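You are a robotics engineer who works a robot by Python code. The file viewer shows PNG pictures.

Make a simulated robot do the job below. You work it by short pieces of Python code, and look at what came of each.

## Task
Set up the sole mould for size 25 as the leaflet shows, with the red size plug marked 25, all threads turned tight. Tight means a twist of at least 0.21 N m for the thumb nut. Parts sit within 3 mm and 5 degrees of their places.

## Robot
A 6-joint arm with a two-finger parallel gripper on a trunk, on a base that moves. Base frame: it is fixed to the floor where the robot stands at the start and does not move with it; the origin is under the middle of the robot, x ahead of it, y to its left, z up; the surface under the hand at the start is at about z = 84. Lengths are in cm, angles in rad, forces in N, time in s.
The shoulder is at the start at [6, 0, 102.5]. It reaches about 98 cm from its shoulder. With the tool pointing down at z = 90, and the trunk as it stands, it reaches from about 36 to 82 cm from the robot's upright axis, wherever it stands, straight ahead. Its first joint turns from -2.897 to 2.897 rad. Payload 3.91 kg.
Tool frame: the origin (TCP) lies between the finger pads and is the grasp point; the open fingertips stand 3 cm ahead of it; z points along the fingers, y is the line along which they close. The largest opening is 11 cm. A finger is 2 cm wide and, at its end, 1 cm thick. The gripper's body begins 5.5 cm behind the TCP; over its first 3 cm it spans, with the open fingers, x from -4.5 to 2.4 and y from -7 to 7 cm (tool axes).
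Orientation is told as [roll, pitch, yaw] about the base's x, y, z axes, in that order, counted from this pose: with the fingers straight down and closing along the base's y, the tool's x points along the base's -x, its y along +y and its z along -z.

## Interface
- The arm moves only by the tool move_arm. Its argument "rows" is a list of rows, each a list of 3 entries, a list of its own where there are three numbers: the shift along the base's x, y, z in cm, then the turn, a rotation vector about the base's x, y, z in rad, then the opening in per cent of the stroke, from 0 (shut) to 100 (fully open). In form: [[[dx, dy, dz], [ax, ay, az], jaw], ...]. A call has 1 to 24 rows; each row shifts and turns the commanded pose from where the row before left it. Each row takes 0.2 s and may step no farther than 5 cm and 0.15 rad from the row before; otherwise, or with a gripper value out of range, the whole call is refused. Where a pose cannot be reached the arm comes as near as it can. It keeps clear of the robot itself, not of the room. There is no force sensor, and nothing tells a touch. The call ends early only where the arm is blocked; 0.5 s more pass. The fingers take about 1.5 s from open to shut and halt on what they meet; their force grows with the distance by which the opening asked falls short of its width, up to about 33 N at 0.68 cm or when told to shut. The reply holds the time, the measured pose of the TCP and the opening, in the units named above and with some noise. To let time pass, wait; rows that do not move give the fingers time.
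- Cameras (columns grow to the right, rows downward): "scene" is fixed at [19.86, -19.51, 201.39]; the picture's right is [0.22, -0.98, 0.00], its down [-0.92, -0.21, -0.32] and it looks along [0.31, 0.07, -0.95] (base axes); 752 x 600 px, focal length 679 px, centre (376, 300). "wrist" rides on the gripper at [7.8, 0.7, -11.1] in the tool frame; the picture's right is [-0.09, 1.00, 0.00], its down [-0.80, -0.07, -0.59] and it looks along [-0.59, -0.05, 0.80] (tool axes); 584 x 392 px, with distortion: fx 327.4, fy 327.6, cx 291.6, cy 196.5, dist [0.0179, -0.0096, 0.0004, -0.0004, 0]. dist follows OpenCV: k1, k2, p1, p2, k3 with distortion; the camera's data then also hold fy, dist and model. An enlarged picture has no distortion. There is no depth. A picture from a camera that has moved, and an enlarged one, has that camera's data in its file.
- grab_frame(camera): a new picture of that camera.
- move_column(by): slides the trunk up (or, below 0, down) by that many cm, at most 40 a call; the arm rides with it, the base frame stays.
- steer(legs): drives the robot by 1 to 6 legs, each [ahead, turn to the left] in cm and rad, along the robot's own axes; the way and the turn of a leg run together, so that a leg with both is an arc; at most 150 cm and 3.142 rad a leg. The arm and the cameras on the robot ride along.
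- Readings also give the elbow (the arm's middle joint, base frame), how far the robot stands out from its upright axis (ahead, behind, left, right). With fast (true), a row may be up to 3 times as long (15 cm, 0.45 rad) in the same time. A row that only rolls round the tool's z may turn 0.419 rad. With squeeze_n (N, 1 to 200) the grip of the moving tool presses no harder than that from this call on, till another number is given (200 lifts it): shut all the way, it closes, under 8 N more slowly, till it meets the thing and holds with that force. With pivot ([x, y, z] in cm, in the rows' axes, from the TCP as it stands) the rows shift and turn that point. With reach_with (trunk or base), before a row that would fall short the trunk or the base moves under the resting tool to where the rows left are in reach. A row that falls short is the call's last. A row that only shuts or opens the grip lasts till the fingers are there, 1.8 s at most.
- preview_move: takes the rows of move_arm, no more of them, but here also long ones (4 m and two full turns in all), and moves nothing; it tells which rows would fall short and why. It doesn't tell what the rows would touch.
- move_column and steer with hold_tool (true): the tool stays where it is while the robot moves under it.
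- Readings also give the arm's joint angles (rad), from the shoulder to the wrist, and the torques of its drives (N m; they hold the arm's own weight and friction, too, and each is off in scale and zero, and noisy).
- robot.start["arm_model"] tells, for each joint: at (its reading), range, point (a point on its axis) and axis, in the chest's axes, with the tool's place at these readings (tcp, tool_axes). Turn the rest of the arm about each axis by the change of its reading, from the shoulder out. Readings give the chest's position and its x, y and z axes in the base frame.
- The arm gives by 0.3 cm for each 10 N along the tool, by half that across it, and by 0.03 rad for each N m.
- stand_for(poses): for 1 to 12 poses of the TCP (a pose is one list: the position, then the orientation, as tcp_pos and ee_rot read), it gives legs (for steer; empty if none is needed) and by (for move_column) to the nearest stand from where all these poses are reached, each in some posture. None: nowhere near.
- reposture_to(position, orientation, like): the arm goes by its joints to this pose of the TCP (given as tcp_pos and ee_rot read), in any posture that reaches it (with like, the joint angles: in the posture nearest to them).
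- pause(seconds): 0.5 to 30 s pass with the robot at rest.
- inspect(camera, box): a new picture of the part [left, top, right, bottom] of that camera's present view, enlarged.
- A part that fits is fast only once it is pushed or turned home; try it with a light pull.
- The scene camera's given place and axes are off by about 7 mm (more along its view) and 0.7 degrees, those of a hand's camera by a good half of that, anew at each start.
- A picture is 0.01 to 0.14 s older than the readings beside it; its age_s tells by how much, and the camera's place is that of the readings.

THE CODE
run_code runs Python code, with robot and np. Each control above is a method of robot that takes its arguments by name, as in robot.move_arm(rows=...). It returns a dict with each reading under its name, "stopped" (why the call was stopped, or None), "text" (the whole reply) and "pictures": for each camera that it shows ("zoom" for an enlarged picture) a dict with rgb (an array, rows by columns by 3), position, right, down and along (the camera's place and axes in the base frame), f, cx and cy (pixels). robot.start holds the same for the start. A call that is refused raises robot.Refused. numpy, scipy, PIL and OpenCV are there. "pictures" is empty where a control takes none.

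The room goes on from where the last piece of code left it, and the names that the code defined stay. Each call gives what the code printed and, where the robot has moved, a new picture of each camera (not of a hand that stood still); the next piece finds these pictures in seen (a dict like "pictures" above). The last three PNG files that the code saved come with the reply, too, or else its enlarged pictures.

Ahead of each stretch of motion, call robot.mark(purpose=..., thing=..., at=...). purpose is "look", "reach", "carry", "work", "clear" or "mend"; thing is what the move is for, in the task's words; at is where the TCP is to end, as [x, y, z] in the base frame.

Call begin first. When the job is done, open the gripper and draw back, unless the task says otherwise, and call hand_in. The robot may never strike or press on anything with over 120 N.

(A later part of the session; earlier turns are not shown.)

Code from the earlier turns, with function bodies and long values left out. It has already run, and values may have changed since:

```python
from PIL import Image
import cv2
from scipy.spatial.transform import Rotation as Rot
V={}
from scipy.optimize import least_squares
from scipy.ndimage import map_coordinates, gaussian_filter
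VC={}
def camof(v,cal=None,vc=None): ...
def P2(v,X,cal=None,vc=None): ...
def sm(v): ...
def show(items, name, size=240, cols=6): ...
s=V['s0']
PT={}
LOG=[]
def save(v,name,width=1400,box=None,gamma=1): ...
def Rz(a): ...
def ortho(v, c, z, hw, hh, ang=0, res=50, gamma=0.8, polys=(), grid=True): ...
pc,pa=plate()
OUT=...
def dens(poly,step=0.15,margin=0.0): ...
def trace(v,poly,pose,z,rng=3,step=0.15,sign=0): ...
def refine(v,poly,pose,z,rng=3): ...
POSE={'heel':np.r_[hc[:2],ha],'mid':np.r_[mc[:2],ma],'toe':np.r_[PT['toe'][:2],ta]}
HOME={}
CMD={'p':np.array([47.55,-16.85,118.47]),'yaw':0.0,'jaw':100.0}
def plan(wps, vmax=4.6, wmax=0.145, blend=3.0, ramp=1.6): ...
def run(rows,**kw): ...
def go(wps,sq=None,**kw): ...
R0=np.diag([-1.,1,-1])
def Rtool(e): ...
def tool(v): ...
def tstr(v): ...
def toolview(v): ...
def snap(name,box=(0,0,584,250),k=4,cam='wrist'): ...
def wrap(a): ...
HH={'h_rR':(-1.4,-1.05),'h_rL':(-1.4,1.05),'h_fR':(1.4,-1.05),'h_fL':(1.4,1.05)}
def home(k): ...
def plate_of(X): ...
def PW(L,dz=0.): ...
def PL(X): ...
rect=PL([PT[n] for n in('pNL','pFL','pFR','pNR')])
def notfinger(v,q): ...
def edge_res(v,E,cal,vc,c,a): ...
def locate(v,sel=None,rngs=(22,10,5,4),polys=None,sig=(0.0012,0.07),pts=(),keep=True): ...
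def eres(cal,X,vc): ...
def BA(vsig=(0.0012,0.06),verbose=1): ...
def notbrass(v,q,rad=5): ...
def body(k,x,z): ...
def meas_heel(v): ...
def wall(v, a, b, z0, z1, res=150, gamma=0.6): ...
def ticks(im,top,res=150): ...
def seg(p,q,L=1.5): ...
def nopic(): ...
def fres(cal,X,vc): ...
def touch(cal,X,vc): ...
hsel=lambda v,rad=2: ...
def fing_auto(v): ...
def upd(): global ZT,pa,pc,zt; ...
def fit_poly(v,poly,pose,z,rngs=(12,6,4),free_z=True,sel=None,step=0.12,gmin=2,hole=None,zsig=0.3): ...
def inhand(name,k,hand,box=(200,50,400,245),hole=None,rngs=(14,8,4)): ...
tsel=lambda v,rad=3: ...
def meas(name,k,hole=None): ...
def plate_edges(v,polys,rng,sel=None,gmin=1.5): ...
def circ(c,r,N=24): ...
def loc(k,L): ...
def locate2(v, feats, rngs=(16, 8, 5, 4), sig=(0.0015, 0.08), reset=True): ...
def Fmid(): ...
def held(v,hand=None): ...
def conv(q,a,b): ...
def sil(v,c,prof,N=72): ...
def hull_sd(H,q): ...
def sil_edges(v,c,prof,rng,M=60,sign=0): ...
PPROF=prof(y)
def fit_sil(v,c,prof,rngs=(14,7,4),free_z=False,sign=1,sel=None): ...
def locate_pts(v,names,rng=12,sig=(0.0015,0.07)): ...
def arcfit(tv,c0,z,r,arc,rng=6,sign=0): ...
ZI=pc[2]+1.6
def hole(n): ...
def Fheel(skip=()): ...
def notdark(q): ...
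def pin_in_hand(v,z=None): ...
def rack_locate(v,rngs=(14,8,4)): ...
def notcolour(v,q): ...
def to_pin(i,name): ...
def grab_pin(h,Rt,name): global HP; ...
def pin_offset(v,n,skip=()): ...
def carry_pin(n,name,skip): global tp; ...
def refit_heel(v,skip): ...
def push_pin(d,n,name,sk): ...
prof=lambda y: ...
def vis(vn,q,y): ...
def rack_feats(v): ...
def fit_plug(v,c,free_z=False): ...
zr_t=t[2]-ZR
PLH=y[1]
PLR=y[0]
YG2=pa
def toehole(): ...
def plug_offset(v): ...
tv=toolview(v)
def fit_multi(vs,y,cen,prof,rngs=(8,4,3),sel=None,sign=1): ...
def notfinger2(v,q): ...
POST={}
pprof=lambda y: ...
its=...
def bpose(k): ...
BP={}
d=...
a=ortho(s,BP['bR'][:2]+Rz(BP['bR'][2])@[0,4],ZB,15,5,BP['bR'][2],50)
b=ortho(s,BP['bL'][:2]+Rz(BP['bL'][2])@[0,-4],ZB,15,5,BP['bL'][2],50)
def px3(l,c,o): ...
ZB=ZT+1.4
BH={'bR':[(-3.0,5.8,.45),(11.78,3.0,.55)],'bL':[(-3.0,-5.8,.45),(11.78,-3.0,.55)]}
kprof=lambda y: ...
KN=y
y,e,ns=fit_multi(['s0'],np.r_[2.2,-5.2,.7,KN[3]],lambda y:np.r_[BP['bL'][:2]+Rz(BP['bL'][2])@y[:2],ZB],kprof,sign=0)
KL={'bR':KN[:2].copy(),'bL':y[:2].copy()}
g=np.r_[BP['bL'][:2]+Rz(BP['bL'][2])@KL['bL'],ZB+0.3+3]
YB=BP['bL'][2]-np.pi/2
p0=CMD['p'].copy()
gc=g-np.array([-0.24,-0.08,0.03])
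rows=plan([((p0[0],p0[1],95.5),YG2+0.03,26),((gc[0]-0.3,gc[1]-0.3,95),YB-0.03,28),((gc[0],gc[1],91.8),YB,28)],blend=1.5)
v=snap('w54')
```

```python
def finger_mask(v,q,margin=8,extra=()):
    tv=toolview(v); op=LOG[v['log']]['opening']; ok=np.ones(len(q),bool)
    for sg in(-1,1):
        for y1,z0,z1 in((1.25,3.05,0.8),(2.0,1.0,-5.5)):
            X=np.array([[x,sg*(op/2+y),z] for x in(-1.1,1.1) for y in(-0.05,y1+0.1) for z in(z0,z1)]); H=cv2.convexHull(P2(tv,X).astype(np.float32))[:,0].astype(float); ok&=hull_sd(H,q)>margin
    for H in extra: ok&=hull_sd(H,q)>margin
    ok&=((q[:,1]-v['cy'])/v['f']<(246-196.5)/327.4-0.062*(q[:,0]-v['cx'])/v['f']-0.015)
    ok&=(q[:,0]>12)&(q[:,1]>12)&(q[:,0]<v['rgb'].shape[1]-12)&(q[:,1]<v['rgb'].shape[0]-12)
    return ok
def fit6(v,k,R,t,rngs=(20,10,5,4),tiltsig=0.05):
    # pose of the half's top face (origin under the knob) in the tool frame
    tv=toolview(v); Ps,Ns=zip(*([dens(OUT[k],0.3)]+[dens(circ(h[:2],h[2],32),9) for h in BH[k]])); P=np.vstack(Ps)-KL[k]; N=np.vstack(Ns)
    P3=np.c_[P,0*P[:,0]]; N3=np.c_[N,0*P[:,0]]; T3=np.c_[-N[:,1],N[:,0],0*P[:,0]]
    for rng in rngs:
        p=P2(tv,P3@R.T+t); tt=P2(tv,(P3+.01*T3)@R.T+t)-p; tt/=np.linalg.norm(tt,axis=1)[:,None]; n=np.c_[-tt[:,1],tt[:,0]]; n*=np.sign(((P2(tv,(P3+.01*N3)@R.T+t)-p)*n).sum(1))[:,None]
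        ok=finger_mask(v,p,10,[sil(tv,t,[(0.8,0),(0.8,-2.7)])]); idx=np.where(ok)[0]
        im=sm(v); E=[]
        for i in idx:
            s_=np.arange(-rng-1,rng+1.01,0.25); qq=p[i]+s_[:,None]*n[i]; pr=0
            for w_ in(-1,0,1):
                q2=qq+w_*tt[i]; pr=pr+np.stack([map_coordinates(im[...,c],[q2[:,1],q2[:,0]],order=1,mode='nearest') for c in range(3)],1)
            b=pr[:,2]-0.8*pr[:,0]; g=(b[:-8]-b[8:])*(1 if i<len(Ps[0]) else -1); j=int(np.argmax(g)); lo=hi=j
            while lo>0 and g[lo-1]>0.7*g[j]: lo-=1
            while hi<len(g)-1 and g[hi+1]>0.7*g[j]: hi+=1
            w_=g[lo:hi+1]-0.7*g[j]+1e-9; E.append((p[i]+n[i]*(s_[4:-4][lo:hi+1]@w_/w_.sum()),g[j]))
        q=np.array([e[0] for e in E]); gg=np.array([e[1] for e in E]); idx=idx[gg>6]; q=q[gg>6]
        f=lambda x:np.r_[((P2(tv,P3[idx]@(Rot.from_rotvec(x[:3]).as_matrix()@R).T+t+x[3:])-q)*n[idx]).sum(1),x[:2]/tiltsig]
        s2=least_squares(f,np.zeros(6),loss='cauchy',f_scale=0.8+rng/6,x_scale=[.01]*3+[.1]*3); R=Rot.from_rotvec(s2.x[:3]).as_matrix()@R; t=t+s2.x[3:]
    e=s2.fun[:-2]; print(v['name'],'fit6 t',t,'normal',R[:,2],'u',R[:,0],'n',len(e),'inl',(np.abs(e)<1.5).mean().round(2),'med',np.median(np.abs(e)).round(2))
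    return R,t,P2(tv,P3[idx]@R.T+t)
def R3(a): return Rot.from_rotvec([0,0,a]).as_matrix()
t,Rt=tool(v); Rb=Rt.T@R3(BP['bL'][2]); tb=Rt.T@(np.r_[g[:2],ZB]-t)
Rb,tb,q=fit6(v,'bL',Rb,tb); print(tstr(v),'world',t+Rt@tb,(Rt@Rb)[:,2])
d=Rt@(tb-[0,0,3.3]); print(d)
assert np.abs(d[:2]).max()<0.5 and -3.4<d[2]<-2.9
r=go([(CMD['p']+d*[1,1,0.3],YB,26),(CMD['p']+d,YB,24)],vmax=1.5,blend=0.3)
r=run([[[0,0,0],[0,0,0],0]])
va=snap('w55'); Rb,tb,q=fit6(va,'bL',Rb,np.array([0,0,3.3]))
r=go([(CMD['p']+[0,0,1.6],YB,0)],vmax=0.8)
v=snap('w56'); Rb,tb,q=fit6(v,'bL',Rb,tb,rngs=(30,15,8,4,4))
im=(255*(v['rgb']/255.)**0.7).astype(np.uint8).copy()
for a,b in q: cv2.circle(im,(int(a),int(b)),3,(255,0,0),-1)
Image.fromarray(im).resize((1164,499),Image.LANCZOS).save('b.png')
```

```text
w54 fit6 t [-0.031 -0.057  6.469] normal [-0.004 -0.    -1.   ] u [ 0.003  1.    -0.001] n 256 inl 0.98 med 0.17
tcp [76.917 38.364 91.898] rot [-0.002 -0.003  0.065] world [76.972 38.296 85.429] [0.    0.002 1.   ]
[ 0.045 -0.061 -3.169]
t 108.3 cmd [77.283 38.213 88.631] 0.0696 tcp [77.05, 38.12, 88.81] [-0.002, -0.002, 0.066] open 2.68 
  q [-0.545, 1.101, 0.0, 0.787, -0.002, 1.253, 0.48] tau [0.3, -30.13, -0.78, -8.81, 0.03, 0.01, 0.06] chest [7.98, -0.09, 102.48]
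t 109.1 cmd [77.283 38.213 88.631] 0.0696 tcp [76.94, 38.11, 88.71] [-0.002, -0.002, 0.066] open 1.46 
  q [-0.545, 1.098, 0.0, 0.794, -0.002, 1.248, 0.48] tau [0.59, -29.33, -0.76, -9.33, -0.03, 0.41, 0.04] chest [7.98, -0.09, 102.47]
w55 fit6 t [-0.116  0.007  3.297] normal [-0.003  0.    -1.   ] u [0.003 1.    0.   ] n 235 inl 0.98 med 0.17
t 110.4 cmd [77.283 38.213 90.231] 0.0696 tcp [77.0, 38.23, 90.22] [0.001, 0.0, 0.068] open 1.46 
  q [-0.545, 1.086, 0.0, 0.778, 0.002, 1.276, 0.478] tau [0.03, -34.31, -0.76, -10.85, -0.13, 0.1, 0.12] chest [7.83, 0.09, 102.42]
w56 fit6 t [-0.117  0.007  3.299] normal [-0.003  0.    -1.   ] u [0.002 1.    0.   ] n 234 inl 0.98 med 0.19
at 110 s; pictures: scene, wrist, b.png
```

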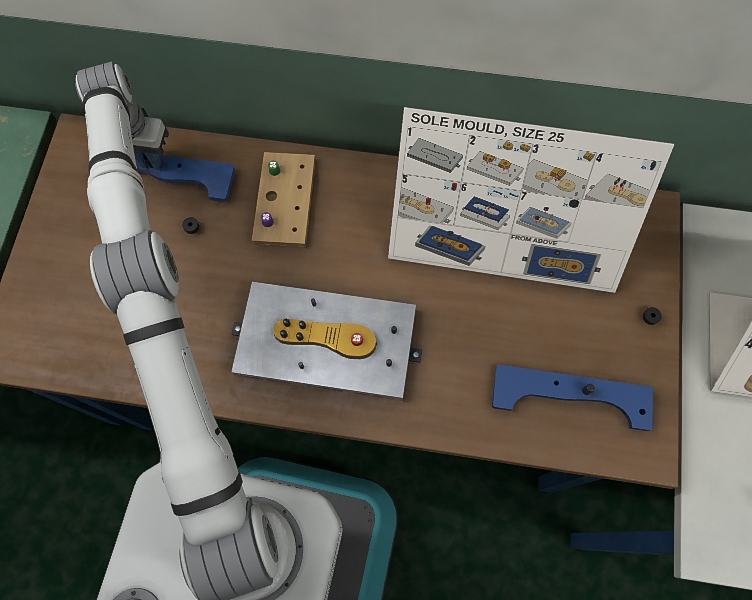

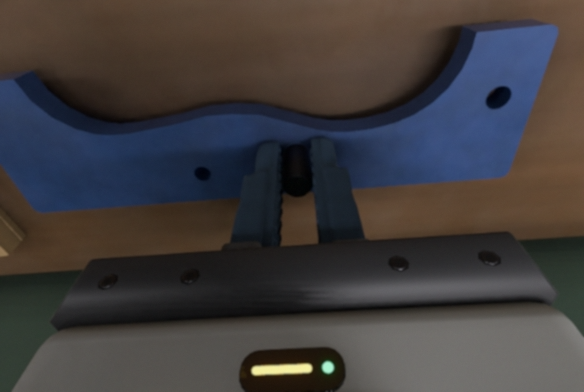

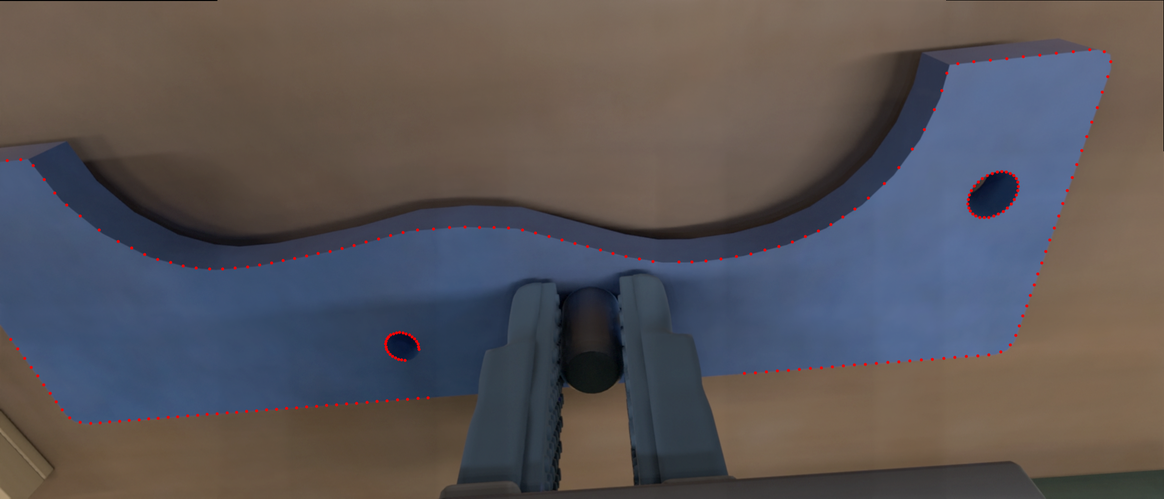

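```python
def half_target(k,Rb,tb):
    ang=np.arctan2(*(R0@Rb[:,0])[[1,0]])      # direction of the half's u at yaw 0
    yaw=pa-ang
    return PW(KL[k],1.4)[0]-Rtool([0,0,yaw])@tb,yaw
tp,yw=half_target('bL',Rb,tb); print(tp,yw)
robot.mark(purpose="carry",thing="near blue ring half",at=[float(a) for a in tp])
c=tp-np.array([-0.28,-0.03,0.0]); p0=CMD['p'].copy()
rows=plan([((p0[0]-0.6,p0[1]-0.6,97.3),YB-0.33,0),((c[0],c[1],97.3),yw+0.02,0),((c[0],c[1],c[2]+2.95),yw,0)],vmax=4.2,wmax=0.148,blend=1.2,ramp=1.5)
print(len(rows),robot.preview_move(rows=rows[:24])['text'])
r=run(rows)
v=snap('w57'); save(v,'b.png',1164,gamma=0.8)
```

```text
[45.619 -5.431 91.713] -3.075650762929283
23 every row is in reach
t 115.4 cmd [45.899 -5.401 94.663] -3.0757 tcp [45.58, -5.66, 94.82] [0.007, 0.0, -3.076] open 1.46 
  q [0.171, 0.065, 0.0, 2.416, -0.012, 0.66, 2.913] tau [-0.05, -11.1, -0.78, -8.04, 0.16, -0.03, 0.07] chest [7.87, -0.02, 102.54]
b.png scale 0.49978531558608846
at 115 s; pictures: scene, wrist, b.png
```

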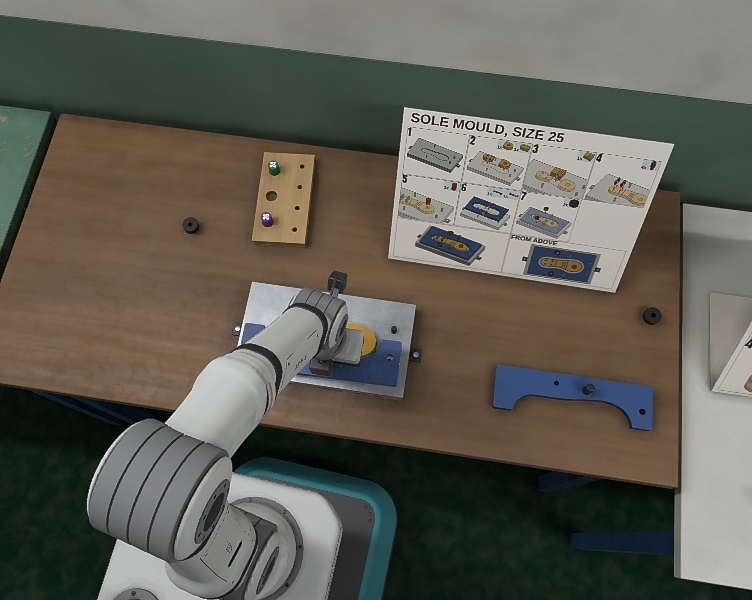

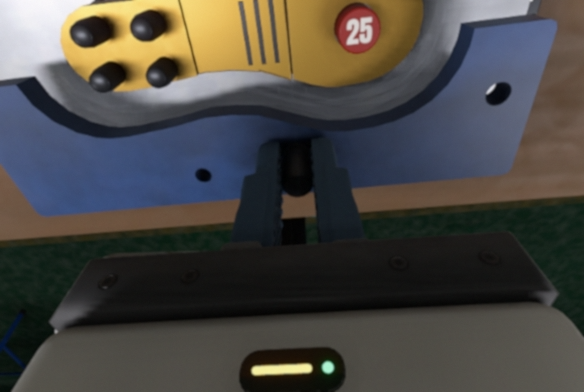

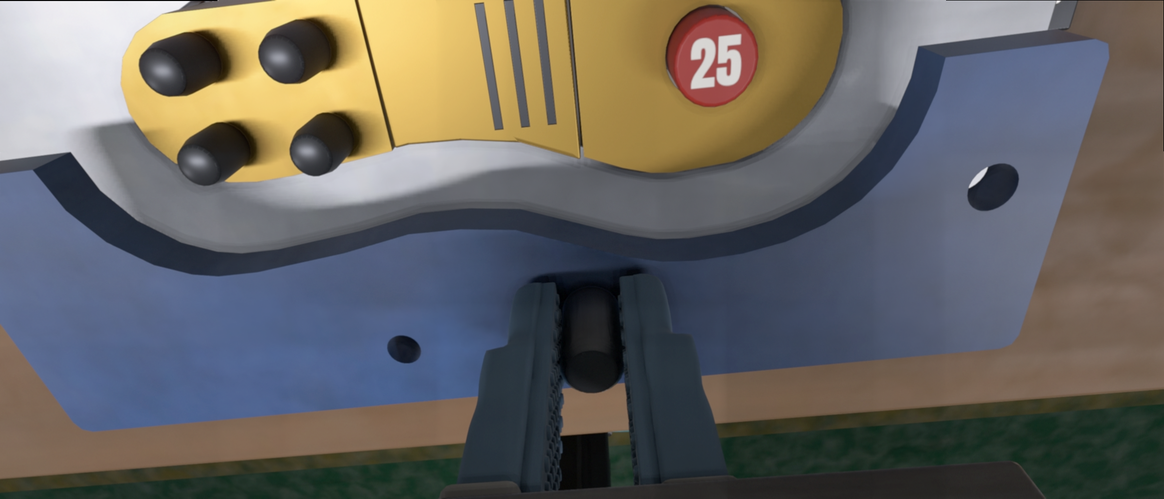

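```python
def locate3(v,feats,mask,rngs=(16,8,5,4),sig=(0.0015,0.08)):
    VC[v['name']]=np.zeros(6); x=VC[v['name']]
    for rng in rngs:
        Ps=[];Ns=[];Qs=[];Zs=[];Is=[]
        for i,(poly,step,sign,dz,sel) in enumerate(feats):
            P,N,q,g=trace(v,poly,np.r_[pc[:2],pa],pc[2]+dz,rng*v['f']/1310,step,sign)
            p=P2(v,PW(P,dz)); k=(g>2)&mask(p)&mask(q)
            if sel is not None: k&=sel(P,q)
            Ps.append(P[k]);Ns.append(N[k]);Qs.append(q[k]);Zs.append(np.full(k.sum(),pc[2]+dz));Is.append(np.full(k.sum(),i))
        P,N,q,Z,I=map(np.concatenate,(Ps,Ns,Qs,Zs,Is))
        def res(x):
            pos,R,f=camof(v,None,x); d=np.c_[(q[:,0]-v['cx'])/f,(q[:,1]-v['cy'])/f,np.ones(len(q))]@R.T
            X=pos+d*((Z-pos[2])/d[:,2])[:,None]; return ((PL(X)-P)*N).sum(1)
        f=lambda x:np.r_[res(x)/0.025,x/np.repeat(sig,3)]
        x=least_squares(f,x,loss='cauchy',f_scale=1.0+rng/5,x_scale=np.repeat(sig,3)).x; VC[v['name']]=x
    r=res(x); k=np.abs(r)<0.04
    print(v['name'],'inl',[f"{(k&(I==i)).sum()}/{(I==i).sum()}:{np.median(r[I==i]) if (I==i).any() else 0:.3f}" for i in range(len(feats))],'rms',r[k].std().round(4),'vc',x[:3]*1000,x[3:],tstr(v))
    return q[k]
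def half_mask(v,k,Rb,tb):
    tv=toolview(v); m=np.zeros(v['rgb'].shape[:2],np.uint8); O=OUT[k]-KL[k]
    for z in np.linspace(0,-1.4,8): cv2.fillPoly(m,[P2(tv,np.c_[O,np.full(len(O),z)]@Rb.T+tb).astype(np.int32)],1)
    for n in HH: cv2.fillPoly(m,[sil(v,hole(n),PPROF).astype(np.int32)],1)
    cv2.fillPoly(m,[sil(v,toehole(),[(1.05,0),(1.05,1.25)]).astype(np.int32)],1)
    m=cv2.dilate(m,np.ones((19,19),np.uint8))
    return lambda q:finger_mask(v,q)&(m[np.clip(q[:,1].astype(int),0,m.shape[0]-1),np.clip(q[:,0].astype(int),0,m.shape[1]-1)]==0)
def Fsole(): return [(rect,0.3,0,0,None),(loc('toe',OUT['toe']),0.15,0,1.6,lambda P,q:P[:,0]>2.9),(loc('heel',OUT['heel']),0.15,0,1.6,lambda P,q:P[:,0]<-2.9),(loc('mid',OUT['mid']),0.15,0,1.6,lambda P,q:np.abs(P[:,0])<2.1)]
def half_offset(v,k,name='b.png',feats=None):
    global Rb,tb
    Rb,tb,q1=fit6(v,k,Rb,tb,rngs=(24,12,6,4,4)); q2=locate3(v,(feats or Fsole)(),half_mask(v,k,Rb,tb)); t,Rt=tool(v)
    W=lambda l,z:t+Rt@(Rb@np.r_[np.array(l[:2])-KL[k],z]+tb)
    E=[np.r_[PL(W(h,-1.4))[0]-h[:2],W(h,-1.4)[2]-pc[2]] for h in BH[k]]; ang=wrap(np.arctan2(*(Rt@Rb[:,0])[[1,0]])-pa)
    print('stud hole err (u,v), bottom height',E[0],'dowel',E[1],'angle',round(ang,4),'normal',Rt@Rb[:,2])
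    im=(255*(v['rgb']/255.)**0.8).astype(np.uint8).copy()
    for a,b in np.vstack([q1,q2]): cv2.circle(im,(int(a),int(b)),3,(255,0,0),-1)
    Image.fromarray(im).resize((1164,499),Image.LANCZOS).save(name)
    # shift of the knob and turn that put both holes over their posts
    m=(np.array(BH[k][0][:2])+BH[k][1][:2])/2; e=(E[0][:2]+E[1][:2])/2; dk=-e+(Rz(-ang)-np.eye(2))@(KL[k]-m)
    return Rz(pa)@dk,-ang,E
POSE['heel']=np.r_[PW([-5.40,-0.015])[0][:2],pa-0.006]
dk,da,E=half_offset(V['w57'],'bL'); print(dk,da)
def scene_half(name,k,z):
    sv=snap(name,(225,275,430,405),6,'scene'); t,Rt=tool(v); x0=np.r_[(t+Rt@(Rb@np.r_[-KL[k],0]+tb))[:2],np.arctan2(*(Rt@Rb[:,0])[[1,0]])]
    im=sm(sv)
    def sel(P,N,q):
        p=P2(sv,np.c_[(P-0.25*N)@Rz(x0[2]).T+x0[:2],np.full(len(P),z)]).astype(int); c=im[p[:,1],p[:,0]]
        return (c[:,2]>1.35*c[:,0])&(c[:,2]>90)
    x,gq=fit_poly(sv,OUT[k],x0,z,rngs=(6,4,3),free_z=False,sel=sel,step=0.2,hole=np.array(BH[k][1]))
    print('scene:',[PL(x[:2]+Rz(x[2])@h[:2])[0]-h[:2] for h in BH[k]],round(wrap(x[2]-pa),4),gq); return sv
sv=scene_half('s6','bL',pc[2]+1.4+E[1][2])
```

```text
w57 fit6 t [-0.127  0.011  3.304] normal [ 0.005 -0.001 -1.   ] u [ 0.022  1.    -0.001] n 239 inl 0.99 med 0.2
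w57 inl ['0/1:-0.052', '51/51:-0.003', '51/51:0.000', '26/26:0.014'] rms 0.0092 vc [-0.048  0.406  3.866] [-0.043  0.059 -0.032] tcp [45.493 -5.604 94.766] rot [ 0.007 -0.001 -3.072]
stud hole err (u,v), bottom height [ 0.217 -0.276  3.013] dowel [0.149 0.06  3.108] angle 0.0228 normal [0.005 0.008 1.   ]
[0.144 0.21 ] -0.022818274975672015
scene: [array([ 0.204, -0.279]), array([0.134, 0.071])] 0.0237 0.76
at 115 s; pictures: b.png
```

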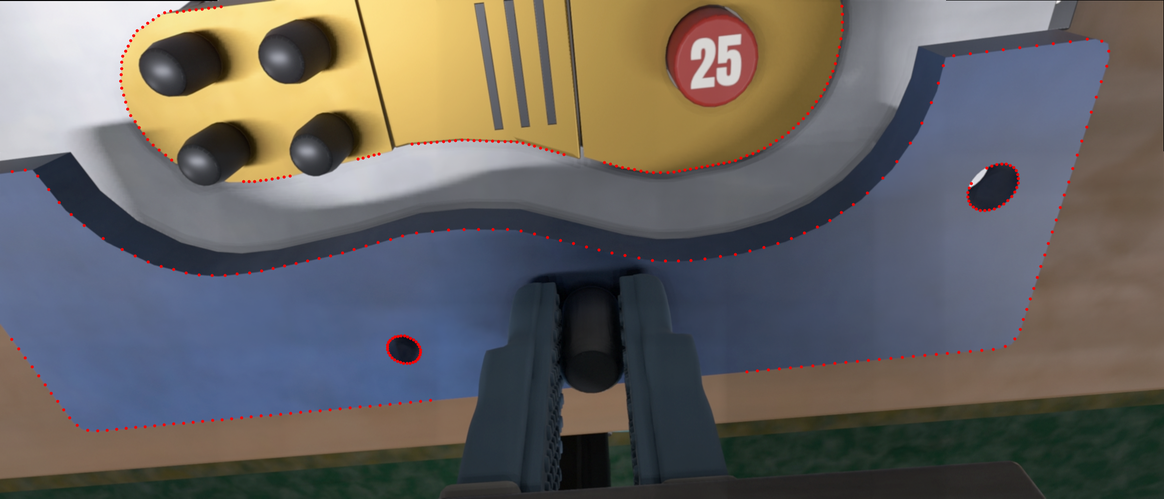

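```python
r=go([(CMD['p']+[dk[0]*0.7,dk[1]*0.9,-(E[0][2]-2.65)],CMD['yaw']+da,0)],vmax=0.4)
v=snap('w58'); dk,da,E=half_offset(v,'bL',name='/tmp/x.png'); print(dk,da); nopic()
```

```text
t 116.4 cmd [46.    -5.211 94.3  ] -3.0985 tcp [45.77, -5.55, 94.37] [-0.001, -0.002, -3.1] open 1.46 
  q [0.171, 0.079, 0.0, 2.414, 0.002, 0.653, 2.929] tau [0.39, -11.46, -0.87, -8.19, 0.19, 0.0, 0.07] chest [7.91, -0.01, 102.54]
w58 fit6 t [-0.127  0.012  3.303] normal [ 0.005 -0.001 -1.   ] u [ 0.022  1.    -0.001] n 239 inl 0.99 med 0.22
w58 inl ['0/1:-0.047', '50/50:-0.004', '69/69:-0.001', '26/26:0.012'] rms 0.0092 vc [-0.108  0.84   2.529] [-0.098  0.069 -0.045] tcp [45.623 -5.405 94.355] rot [-0.001 -0.004 -3.098]
stud hole err (u,v), bottom height [-0.029 -0.013  2.643] dowel [-0.02  -0.06   2.617] angle -0.0032 normal [0.009 0.    1.   ]
[ 0.031 -0.025] 0.0032090770197443774
at 116 s; pictures: scene, wrist, x.png, z.png
```

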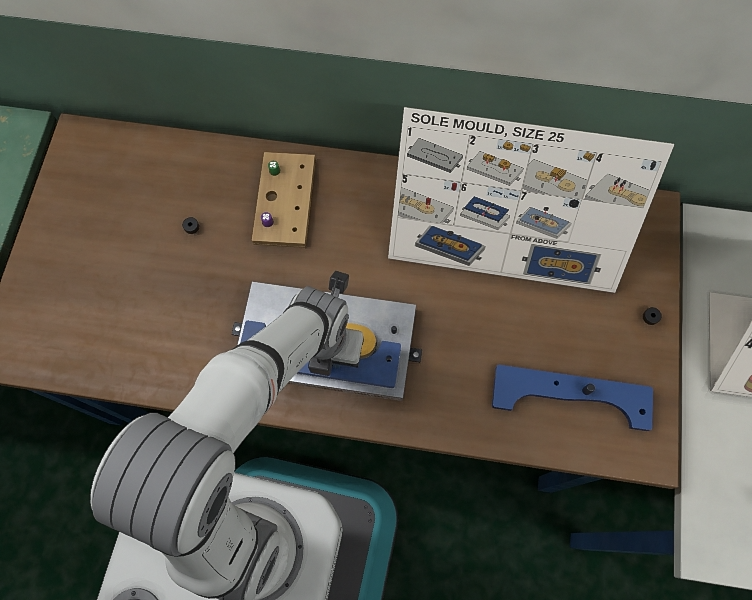

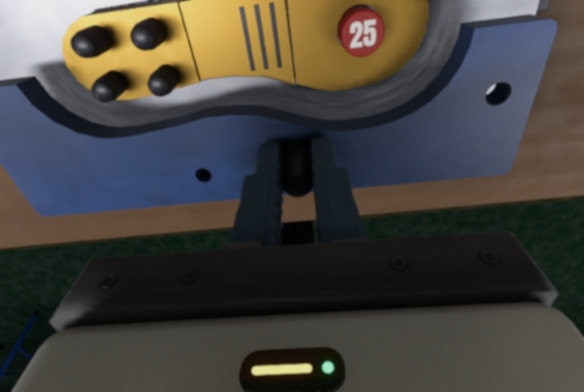

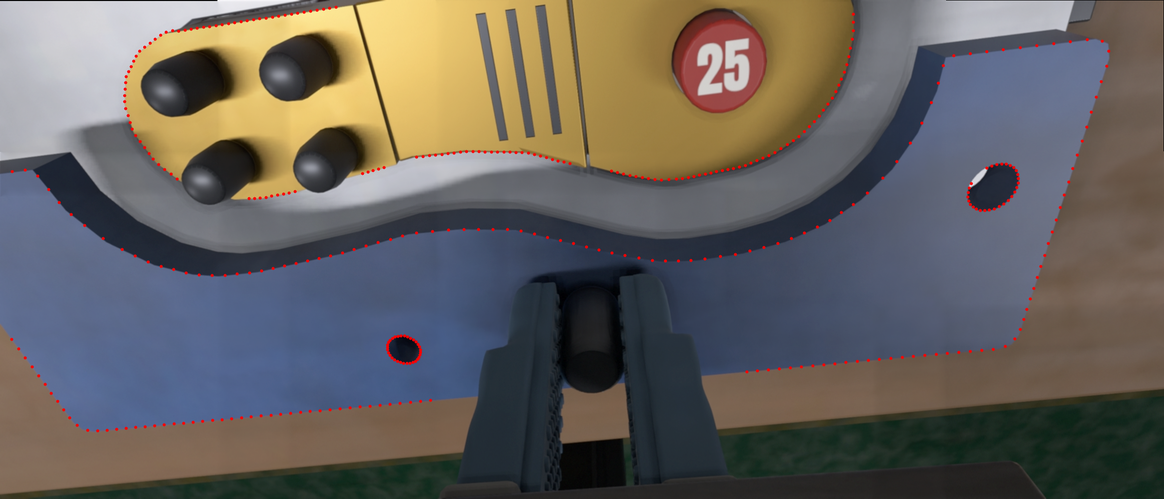

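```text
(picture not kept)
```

```python
r=go([(CMD['p']+[dk[0],dk[1]*0.7,-1.1],CMD['yaw']+da*0.7,0)],vmax=0.35)
v=snap('w59'); dk,da,E=half_offset(v,'bL'); print(dk,da)
if abs(E[0][2]-1.54)<0.15 and abs(E[1][2]-1.54)<0.2:
    r=go([(CMD['p']+[dk[0]*0.6,dk[1]*0.6,-E[0][2]-0.3],CMD['yaw']+da*0.6,0)],vmax=0.45)
    v=snap('w60'); dk,da,E=half_offset(v,'bL'); print(dk,da)
```

```text
t 117.6 cmd [46.031 -5.229 93.2  ] -3.0962 tcp [45.78, -5.55, 93.3] [-0.001, -0.004, -3.1] open 1.46 
  q [0.171, 0.106, 0.0, 2.423, 0.002, 0.618, 2.927] tau [0.46, -11.68, -0.79, -8.2, 0.18, -0.01, 0.09] chest [7.9, -0.01, 102.54]
w59 fit6 t [-0.127  0.011  3.304] normal [ 0.005 -0.001 -1.   ] u [ 0.022  1.    -0.001] n 242 inl 1.0 med 0.2
w59 inl ['1/2:-0.040', '52/52:-0.003', '68/68:-0.000', '29/29:0.010'] rms 0.0099 vc [-0.811  0.646  3.371] [-0.043  0.13  -0.017] tcp [45.698 -5.42  93.255] rot [ 0.    -0.005 -3.097]
stud hole err (u,v), bottom height [-0.004  0.046  1.539] dowel [0.    0.026 1.526] angle -0.0014 normal [0.01  0.002 1.   ]
[-0.039 -0.005] 0.0013944617537098303
t 119.1 cmd [46.008 -5.232 91.361] -3.0954 tcp [45.71, -5.5, 91.71] [-0.002, 0.003, -3.099] open 1.46 
  q [0.169, 0.141, 0.0, 2.44, 0.005, 0.559, 2.927] tau [-0.94, -9.77, -0.84, -5.71, 0.58, 0.09, -0.01] chest [7.86, -0.03, 102.56]
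w60 fit6 t [-0.13   0.015  3.321] normal [ 0.002  0.    -1.   ] u [0.022 1.    0.   ] n 213 inl 0.91 med 0.22
w60 inl ['28/29:-0.001', '53/53:-0.002', '58/58:-0.000', '34/34:0.008'] rms 0.0104 vc [-4.875  0.319  2.973] [-0.042  0.174 -0.043] tcp [45.636 -5.345 91.718] rot [ 0.002  0.002 -3.097]
stud hole err (u,v), bottom height [-0.07   0.025 -0.028] dowel [-0.066  0.004  0.004] angle -0.0014 normal [-0.001  0.002  1.   ]
[-0.013 -0.07 ] 0.00139837004072918
at 119 s; pictures: scene, wrist, b.png
```

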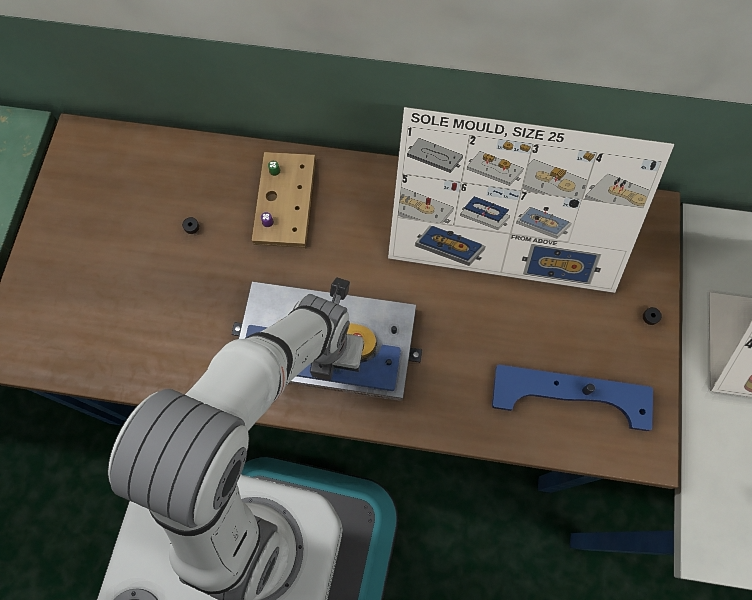

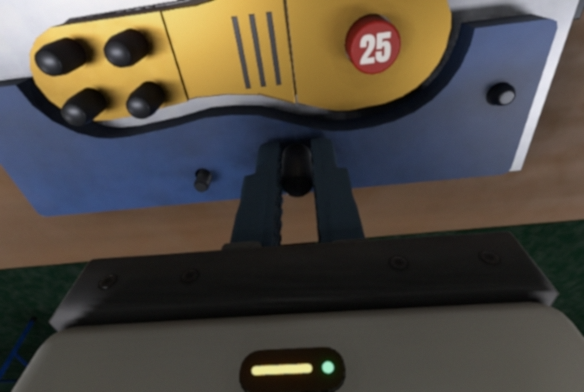

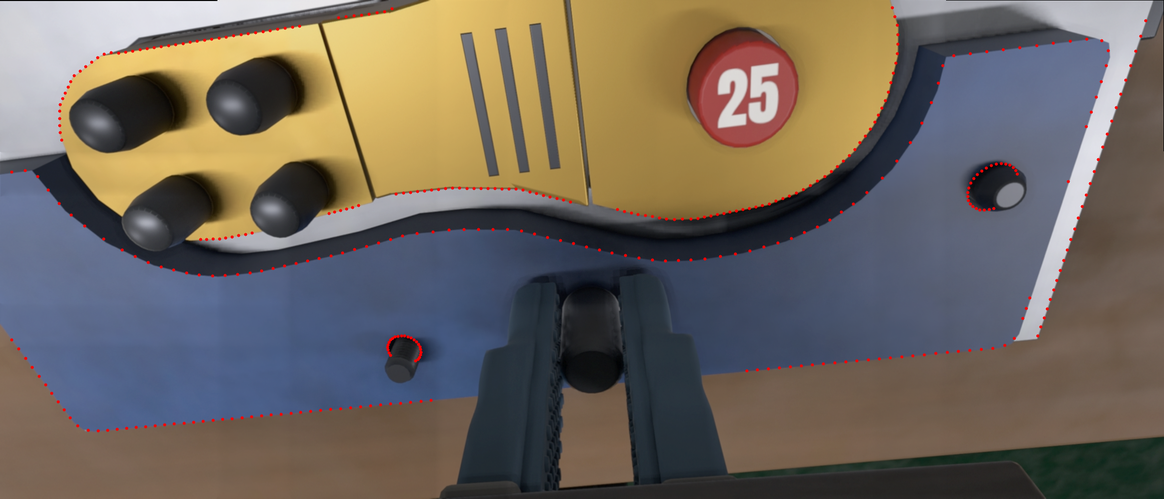

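```python
robot.mark(purpose="clear",thing="near blue ring half",at=[45.65,-5.4,96.0])
r=run([[[0,-0.05,0.25],[0,0,0],0],[[0,0,0],[0,0,0],24]])
g=np.r_[BP['bR'][:2]+Rz(BP['bR'][2])@KL['bR'],ZB+0.3+3]; YB=BP['bR'][2]+np.pi/2; print(g,YB)
robot.mark(purpose="reach",thing="far blue ring half",at=[float(a) for a in g])
p0=CMD['p'].copy(); gc=g-np.array([-0.22,-0.05,0.05])
rows=plan([((p0[0],p0[1],96.2),CMD['yaw']+0.15,24),((gc[0],gc[1]+0.3,95.5),YB-0.12,28),((gc[0],gc[1],91.9),YB,28)],blend=1.2,wmax=0.148,ramp=1.5); print(len(rows),robot.preview_move(rows=rows[:24])['text'])
r=run(rows)
v=snap('w61'); t,Rt=tool(v); Rb=Rt.T@R3(BP['bR'][2]); tb=Rt.T@(np.r_[g[:2],ZB]-t)
Rb,tb,q=fit6(v,'bR',Rb,tb); print(tstr(v),'world',t+Rt@tb,(Rt@Rb)[:,2])
s7=snap('s7',(225,275,430,405),6,'scene'); save(s7,'a.png',900)
```

```text
t 120.0 cmd [46.008 -5.282 91.611] -3.0954 tcp [45.72, -5.5, 91.69] [-0.002, 0.003, -3.099] open 2.67 
  q [0.171, 0.141, 0.0, 2.442, 0.005, 0.557, 2.925] tau [0.28, -10.34, -0.77, -6.2, 0.07, 0.12, 0.06] chest [7.88, -0.01, 102.54]
[ 51.476 -49.048  88.714] 0.06883864392029593
23 every row is in reach
t 125.1 cmd [ 51.696 -48.998  91.9  ] 0.0688 tcp [51.25, -49.25, 91.9] [-0.002, 0.003, 0.065] open 3.01 
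  q [0.92, 0.714, 0.0, 1.456, -0.003, 0.972, -0.983] tau [-0.44, -24.26, -0.74, -8.05, -0.11, 0.0, 0.13] chest [7.88, -0.0, 102.55]
w61 fit6 t [-0.312  0.036  6.621] normal [ 0.003  0.001 -1.   ] u [-0.003 -1.    -0.001] n 246 inl 0.98 med 0.13
tcp [ 51.185 -49.164  92.005] rot [-0.002  0.003  0.065] world [ 51.477 -49.123  85.383] [-0.001  0.003  1.   ]
a.png scale 0.7317073170731707
at 125 s; pictures: scene, wrist, a.png
```

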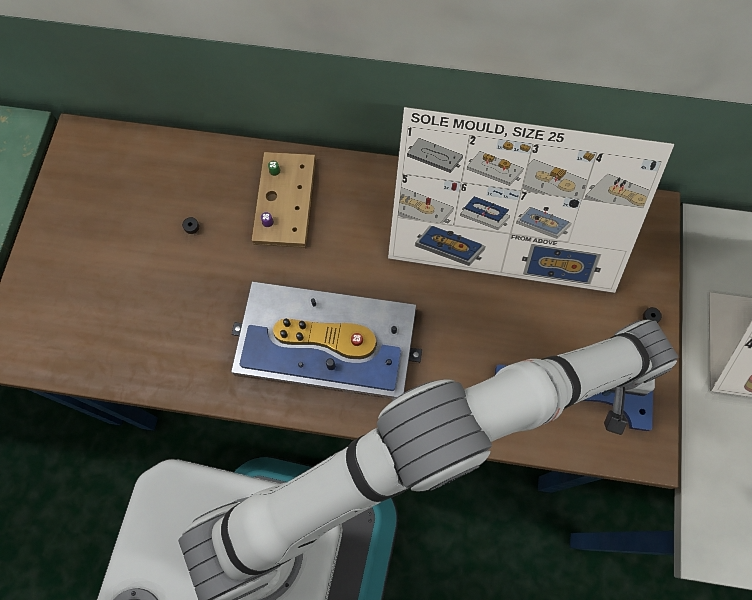

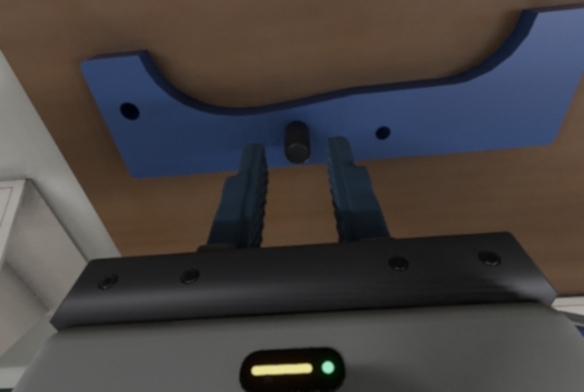

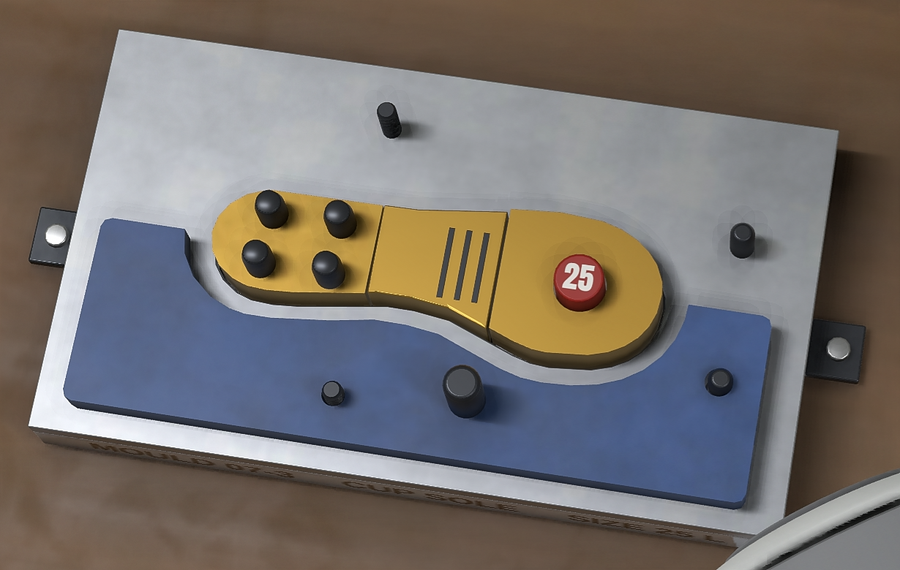

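```python
def scene_state(sv):
    for k,hl in(('toe',None),('mid',None),('heel',None)):
        sel=(lambda P,N,q:np.abs(N[:,0])<0.99)
        x,gq=fit_poly(sv,OUT[k],POSE[k],ZI,rngs=(4,3,2),free_z=False,sel=None); POSE[k]=x[:3]; print(k,PL(x[:2])[0]-HOME[k][:2],round(wrap(x[2]-pa),4),gq)
    for k in('bL','bR'):
        if k in POSE:
            x,gq=fit_poly(sv,OUT[k],POSE[k],pc[2]+1.4,rngs=(5,3,2),free_z=False,step=0.2); POSE[k]=x[:3]; print(k,PL(x[:2])[0],round(wrap(x[2]-pa),4),gq)
POSE['bL']=np.r_[pc[:2],pa]; scene_state(s7)
d=Rt@(tb-[0,0,3.3]); print(d)
assert np.abs(d[:2]).max()<0.5 and -3.5<d[2]<-2.9
r=go([(CMD['p']+d*[.9,.9,0.3],YB,26),(CMD['p']+d*[.9,.9,1],YB,24)],vmax=1.5,blend=0.3)
r=run([[[0,0,0],[0,0,0],0]])
va=snap('w62'); Rb,tb,q=fit6(va,'bR',Rb,np.array([0,0,3.3]))
assert 1.3<r['opening']<1.55 and 3.1<tb[2]<3.5
tp,yw=half_target('bR',Rb,tb); print(tp,yw)
robot.mark(purpose="carry",thing="far blue ring half",at=[float(a) for a in tp])
c=tp-np.array([-0.3,-0.05,0.05]); p0=CMD['p'].copy()
r=go([((p0[0],p0[1],97.0),YB,0),((c[0],c[1],97.0),yw,0),((c[0],c[1],c[2]+3.0),yw,0)],vmax=3.8,blend=1.3,ramp=2.5)
v=snap('w63')
def Ffar(): return Fsole()+[(loc('bL',OUT['bL']),0.25,0,1.4,None)]
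dk,da,E=half_offset(v,'bR',feats=Ffar); print(dk,da)
```

```text
toe [-0.01  0.08] -0.0069 0.97
mid [-0.024  0.004] -0.0056 0.95
heel [-0.065  0.01 ] -0.0127 0.95
bL [-0.045  0.026] -0.0047 0.99
[ 0.301  0.048 -3.322]
t 126.2 cmd [ 51.966 -48.955  88.578] 0.0688 tcp [51.59, -49.2, 88.65] [-0.002, 0.003, 0.064] open 2.73 
  q [0.915, 0.763, 0.0, 1.466, -0.005, 0.913, -0.976] tau [-0.08, -24.57, -0.74, -7.8, 0.0, 0.0, 0.12] chest [7.89, -0.02, 102.55]
t 127.0 cmd [ 51.966 -48.955  88.578] 0.0688 tcp [51.73, -49.18, 88.71] [-0.002, 0.003, 0.064] open 1.47 
  q [0.915, 0.763, 0.0, 1.464, -0.005, 0.915, -0.976] tau [-0.09, -24.14, -0.75, -8.38, -0.21, 0.12, 0.19] chest [7.88, -0.01, 102.55]
w62 fit6 t [0.101 0.007 3.331] normal [ 0.004 -0.    -1.   ] u [-0.005 -1.     0.   ] n 226 inl 0.97 med 0.17
[55.966 -4.735 91.745] 0.06344467439768708
t 130.9 cmd [56.266 -4.685 94.695] 0.0634 tcp [55.93, -5.01, 94.69] [-0.003, 0.005, 0.056] open 1.47 
  q [0.113, 0.274, 0.0, 2.126, -0.009, 0.744, -0.162] tau [0.05, -17.77, -0.83, -8.9, 0.13, 0.24, 0.1] chest [7.94, 0.02, 102.41]
w63 fit6 t [0.097 0.001 3.335] normal [ 0.003  0.002 -1.   ] u [-0.005 -1.    -0.002] n 226 inl 0.96 med 0.19
w63 inl ['10/10:-0.011', '59/59:0.005', '33/33:0.002', '28/28:-0.008', '30/30:0.004'] rms 0.0084 vc [-2.535  0.153 -0.824] [ 0.011  0.126 -0.028] tcp [55.84  -4.815 94.701] rot [-0.007  0.005  0.054]
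stud hole err (u,v), bottom height [ 0.117 -0.098  2.906] dowel [ 0.09  -0.236  3.038] angle -0.0094 normal [0.001 0.009 1.   ]
[0.139 0.121] 0.00935561806749563
at 131 s; pictures: scene, wrist, b.png
```

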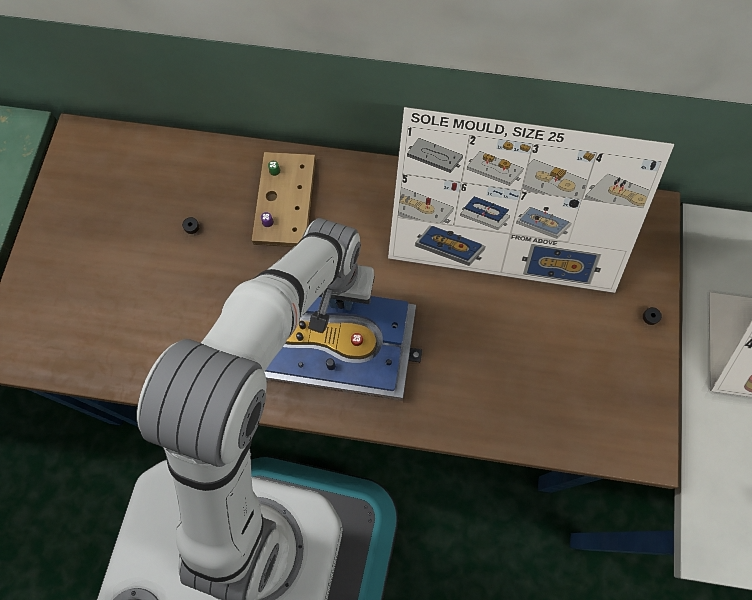

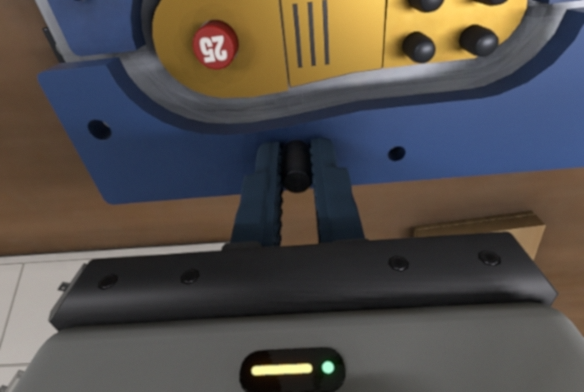

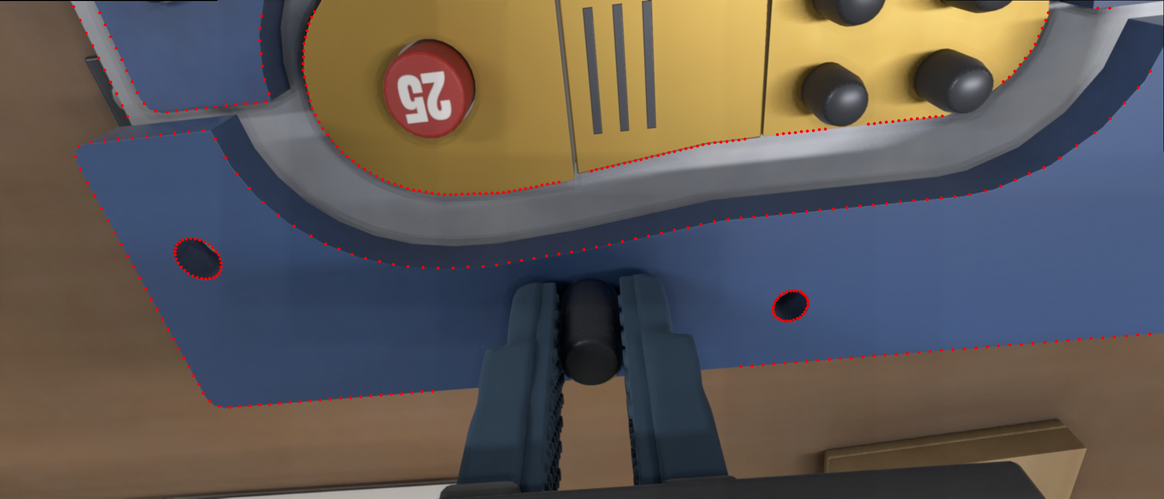

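```python
BIAS=Rz(pa)@[0,0.018]; BA_=-0.0035
dk=dk+BIAS; da=da+BA_
r=go([(CMD['p']+[dk[0]*0.7,dk[1]*0.9,-(E[0][2]-2.65)],CMD['yaw']+da,0)],vmax=0.4)
v=snap('w64'); dk,da,E=half_offset(v,'bR',feats=Ffar); dk=dk+BIAS; da=da+BA_; print(dk,da)
if max(np.hypot(*e[:2]) for e in E)<0.1:
    r=go([(CMD['p']+[dk[0]*0.8,dk[1]*0.8,-1.05],CMD['yaw']+da*0.8,0)],vmax=0.35)
    v=snap('w65'); dk,da,E=half_offset(v,'bR',feats=Ffar); dk=dk+BIAS; da=da+BA_; print(dk,da)
```

```text
t 131.6 cmd [56.376 -4.575 94.439] 0.0693 tcp [55.99, -4.85, 94.58] [-0.001, 0.006, 0.064] open 1.47 
  q [0.112, 0.281, 0.0, 2.122, -0.002, 0.744, -0.175] tau [-0.08, -17.54, -0.79, -8.76, 0.05, 0.15, 0.1] chest [7.94, 0.03, 102.41]
w64 fit6 t [0.097 0.001 3.335] normal [ 0.003  0.002 -1.   ] u [-0.005 -1.    -0.002] n 226 inl 0.96 med 0.18
w64 inl ['9/9:-0.010', '58/58:0.005', '35/35:0.002', '28/28:-0.008', '29/29:0.005'] rms 0.0079 vc [-0.912  0.075 -0.854] [ 0.028  0.121 -0.106] tcp [55.981 -4.705 94.537] rot [-0.003  0.006  0.063]
stud hole err (u,v), bottom height [-0.007  0.002  2.764] dowel [-0.01  -0.012  2.837] angle -0.001 normal [0.002 0.005 1.   ]
[ 0.021 -0.006] -0.0025456616482794595
t 132.8 cmd [56.393 -4.58  93.389] 0.0673 tcp [55.99, -4.73, 93.47] [0.001, 0.005, 0.064] open 1.47 
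  q [0.113, 0.298, 0.0, 2.133, -0.002, 0.714, -0.175] tau [0.44, -16.94, -0.87, -8.24, 0.19, 0.06, 0.05] chest [7.92, 0.02, 102.41]
w65 fit6 t [0.096 0.002 3.337] normal [ 0.003  0.002 -1.   ] u [-0.005 -1.    -0.002] n 226 inl 0.96 med 0.16
w65 inl ['9/9:-0.010', '59/59:0.005', '37/37:0.002', '28/28:-0.008', '29/29:0.001'] rms 0.0081 vc [-2.249  0.765 -0.831] [-0.062  0.042  0.004] tcp [55.944 -4.702 93.56 ] rot [-0.002  0.004  0.063]
stud hole err (u,v), bottom height [-0.016 -0.029  1.787] dowel [-0.019 -0.039  1.852] angle -0.0007 normal [0.001 0.004 1.   ]
[ 0.052 -0.013] -0.002780126516419287
at 133 s; pictures: scene, wrist, b.png
```

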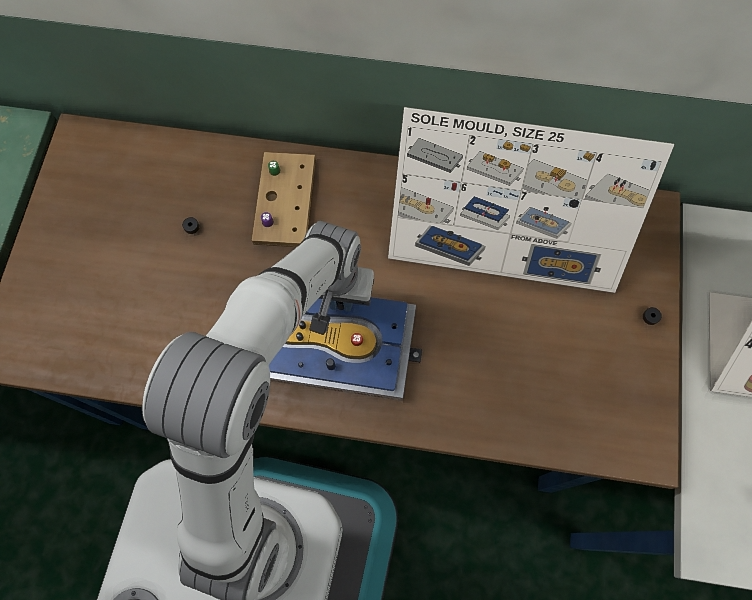

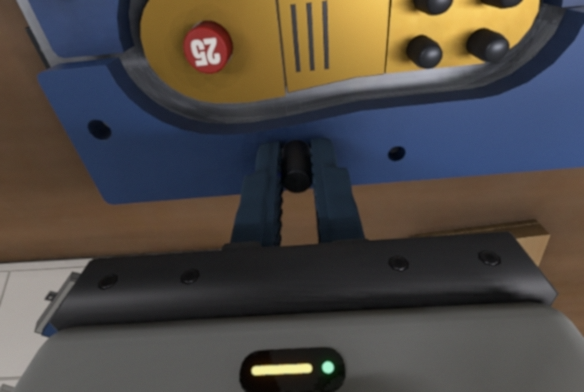

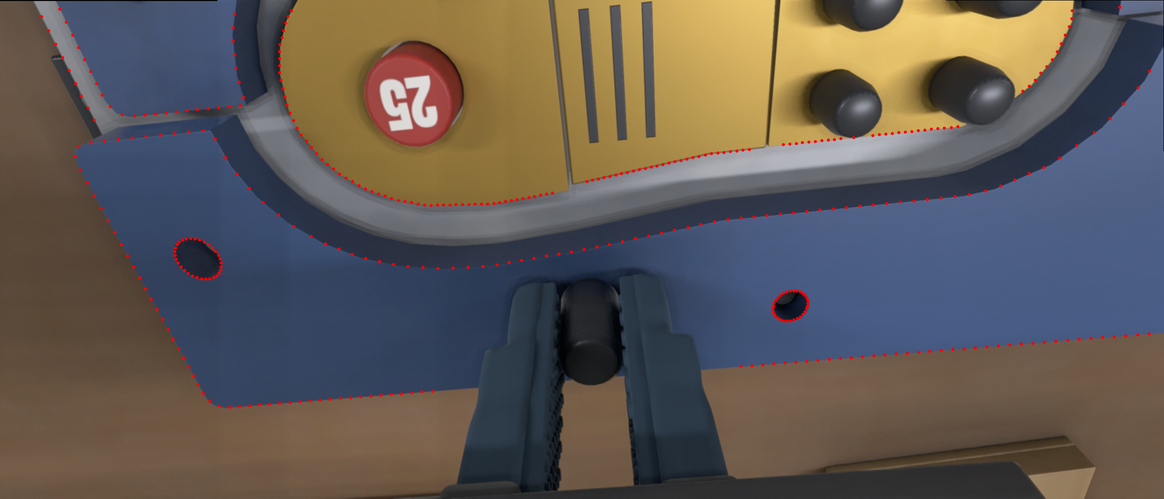

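```python
r=go([(CMD['p']+[0.07,-0.01,-0.18],CMD['yaw']-0.005,0)],vmax=0.35)
v=snap('w66'); dk,da,E=half_offset(v,'bR',feats=Ffar); dk=dk+BIAS; da=da+BA_; print(dk,da)
def gap(E):
    ang=(E[1][1]-E[0][1])/14.78; far=lambda u:0.05+E[0][1]+ang*(u+3); l=PL(POSE['bL'][:2])[0]; near=lambda u:-0.04+l[1]+wrap(POSE['bL'][2]-pa)*u
    return far(-13.2)-near(-13.2),far(13.2)-near(13.2)
print('gaps',gap(E))
if min(gap(E))>0.03:
    r=go([(CMD['p']+[0,0,-0.6],CMD['yaw'],0)],vmax=0.3)
    v=snap('w67'); dk,da,E=half_offset(v,'bR',feats=Ffar); dk=dk+BIAS; da=da+BA_; print(dk,da,gap(E))
```

```text
t 133.5 cmd [56.463 -4.59  93.209] 0.0623 tcp [56.08, -4.87, 93.32] [-0.004, 0.005, 0.056] open 1.47 
  q [0.112, 0.304, 0.0, 2.133, -0.007, 0.709, -0.161] tau [-0.15, -17.21, -0.89, -8.5, -0.03, 0.1, 0.12] chest [7.93, 0.03, 102.41]
w66 fit6 t [0.096 0.001 3.335] normal [ 0.003  0.002 -1.   ] u [-0.005 -1.    -0.002] n 226 inl 0.97 med 0.17
w66 inl ['10/10:-0.009', '59/59:0.006', '35/35:0.003', '28/28:-0.007', '26/26:0.004'] rms 0.0082 vc [-1.383  0.805 -0.466] [-0.05   0.112 -0.014] tcp [56.008 -4.722 93.302] rot [-0.006  0.005  0.054]
stud hole err (u,v), bottom height [0.031 0.076 1.511] dowel [ 0.004 -0.061  1.633] angle -0.0093 normal [0.002 0.008 1.   ]
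[-0.011  0.024] 0.005794203767000742
gaps (np.float64(0.17190546159753994), np.float64(0.05188340078075286))
t 134.6 cmd [56.463 -4.59  92.609] 0.0623 tcp [55.98, -4.76, 92.72] [-0.004, 0.005, 0.056] open 1.47 
  q [0.112, 0.316, 0.0, 2.135, -0.007, 0.696, -0.162] tau [0.33, -17.52, -0.73, -8.72, 0.02, -0.14, 0.19] chest [7.92, 0.02, 102.41]
w67 fit6 t [ 0.095 -0.001  3.337] normal [ 0.003  0.004 -1.   ] u [-0.007 -1.    -0.004] n 226 inl 0.96 med 0.17
w67 inl ['10/10:-0.009', '60/60:0.005', '33/33:0.003', '28/28:-0.008', '17/17:0.004'] rms 0.008 vc [-1.365  0.277 -0.899] [0.014 0.062 0.011] tcp [56.025 -4.722 92.759] rot [-0.005  0.006  0.055]
stud hole err (u,v), bottom height [0.031 0.078 0.961] dowel [ 0.01  -0.027  1.099] angle -0.0072 normal [0.003 0.009 1.   ]
[-0.025  0.025] 0.0036663853703753943 (np.float64(0.15267891823984103), np.float64(0.08875477868853068))
at 135 s; pictures: scene, wrist, b.png
```

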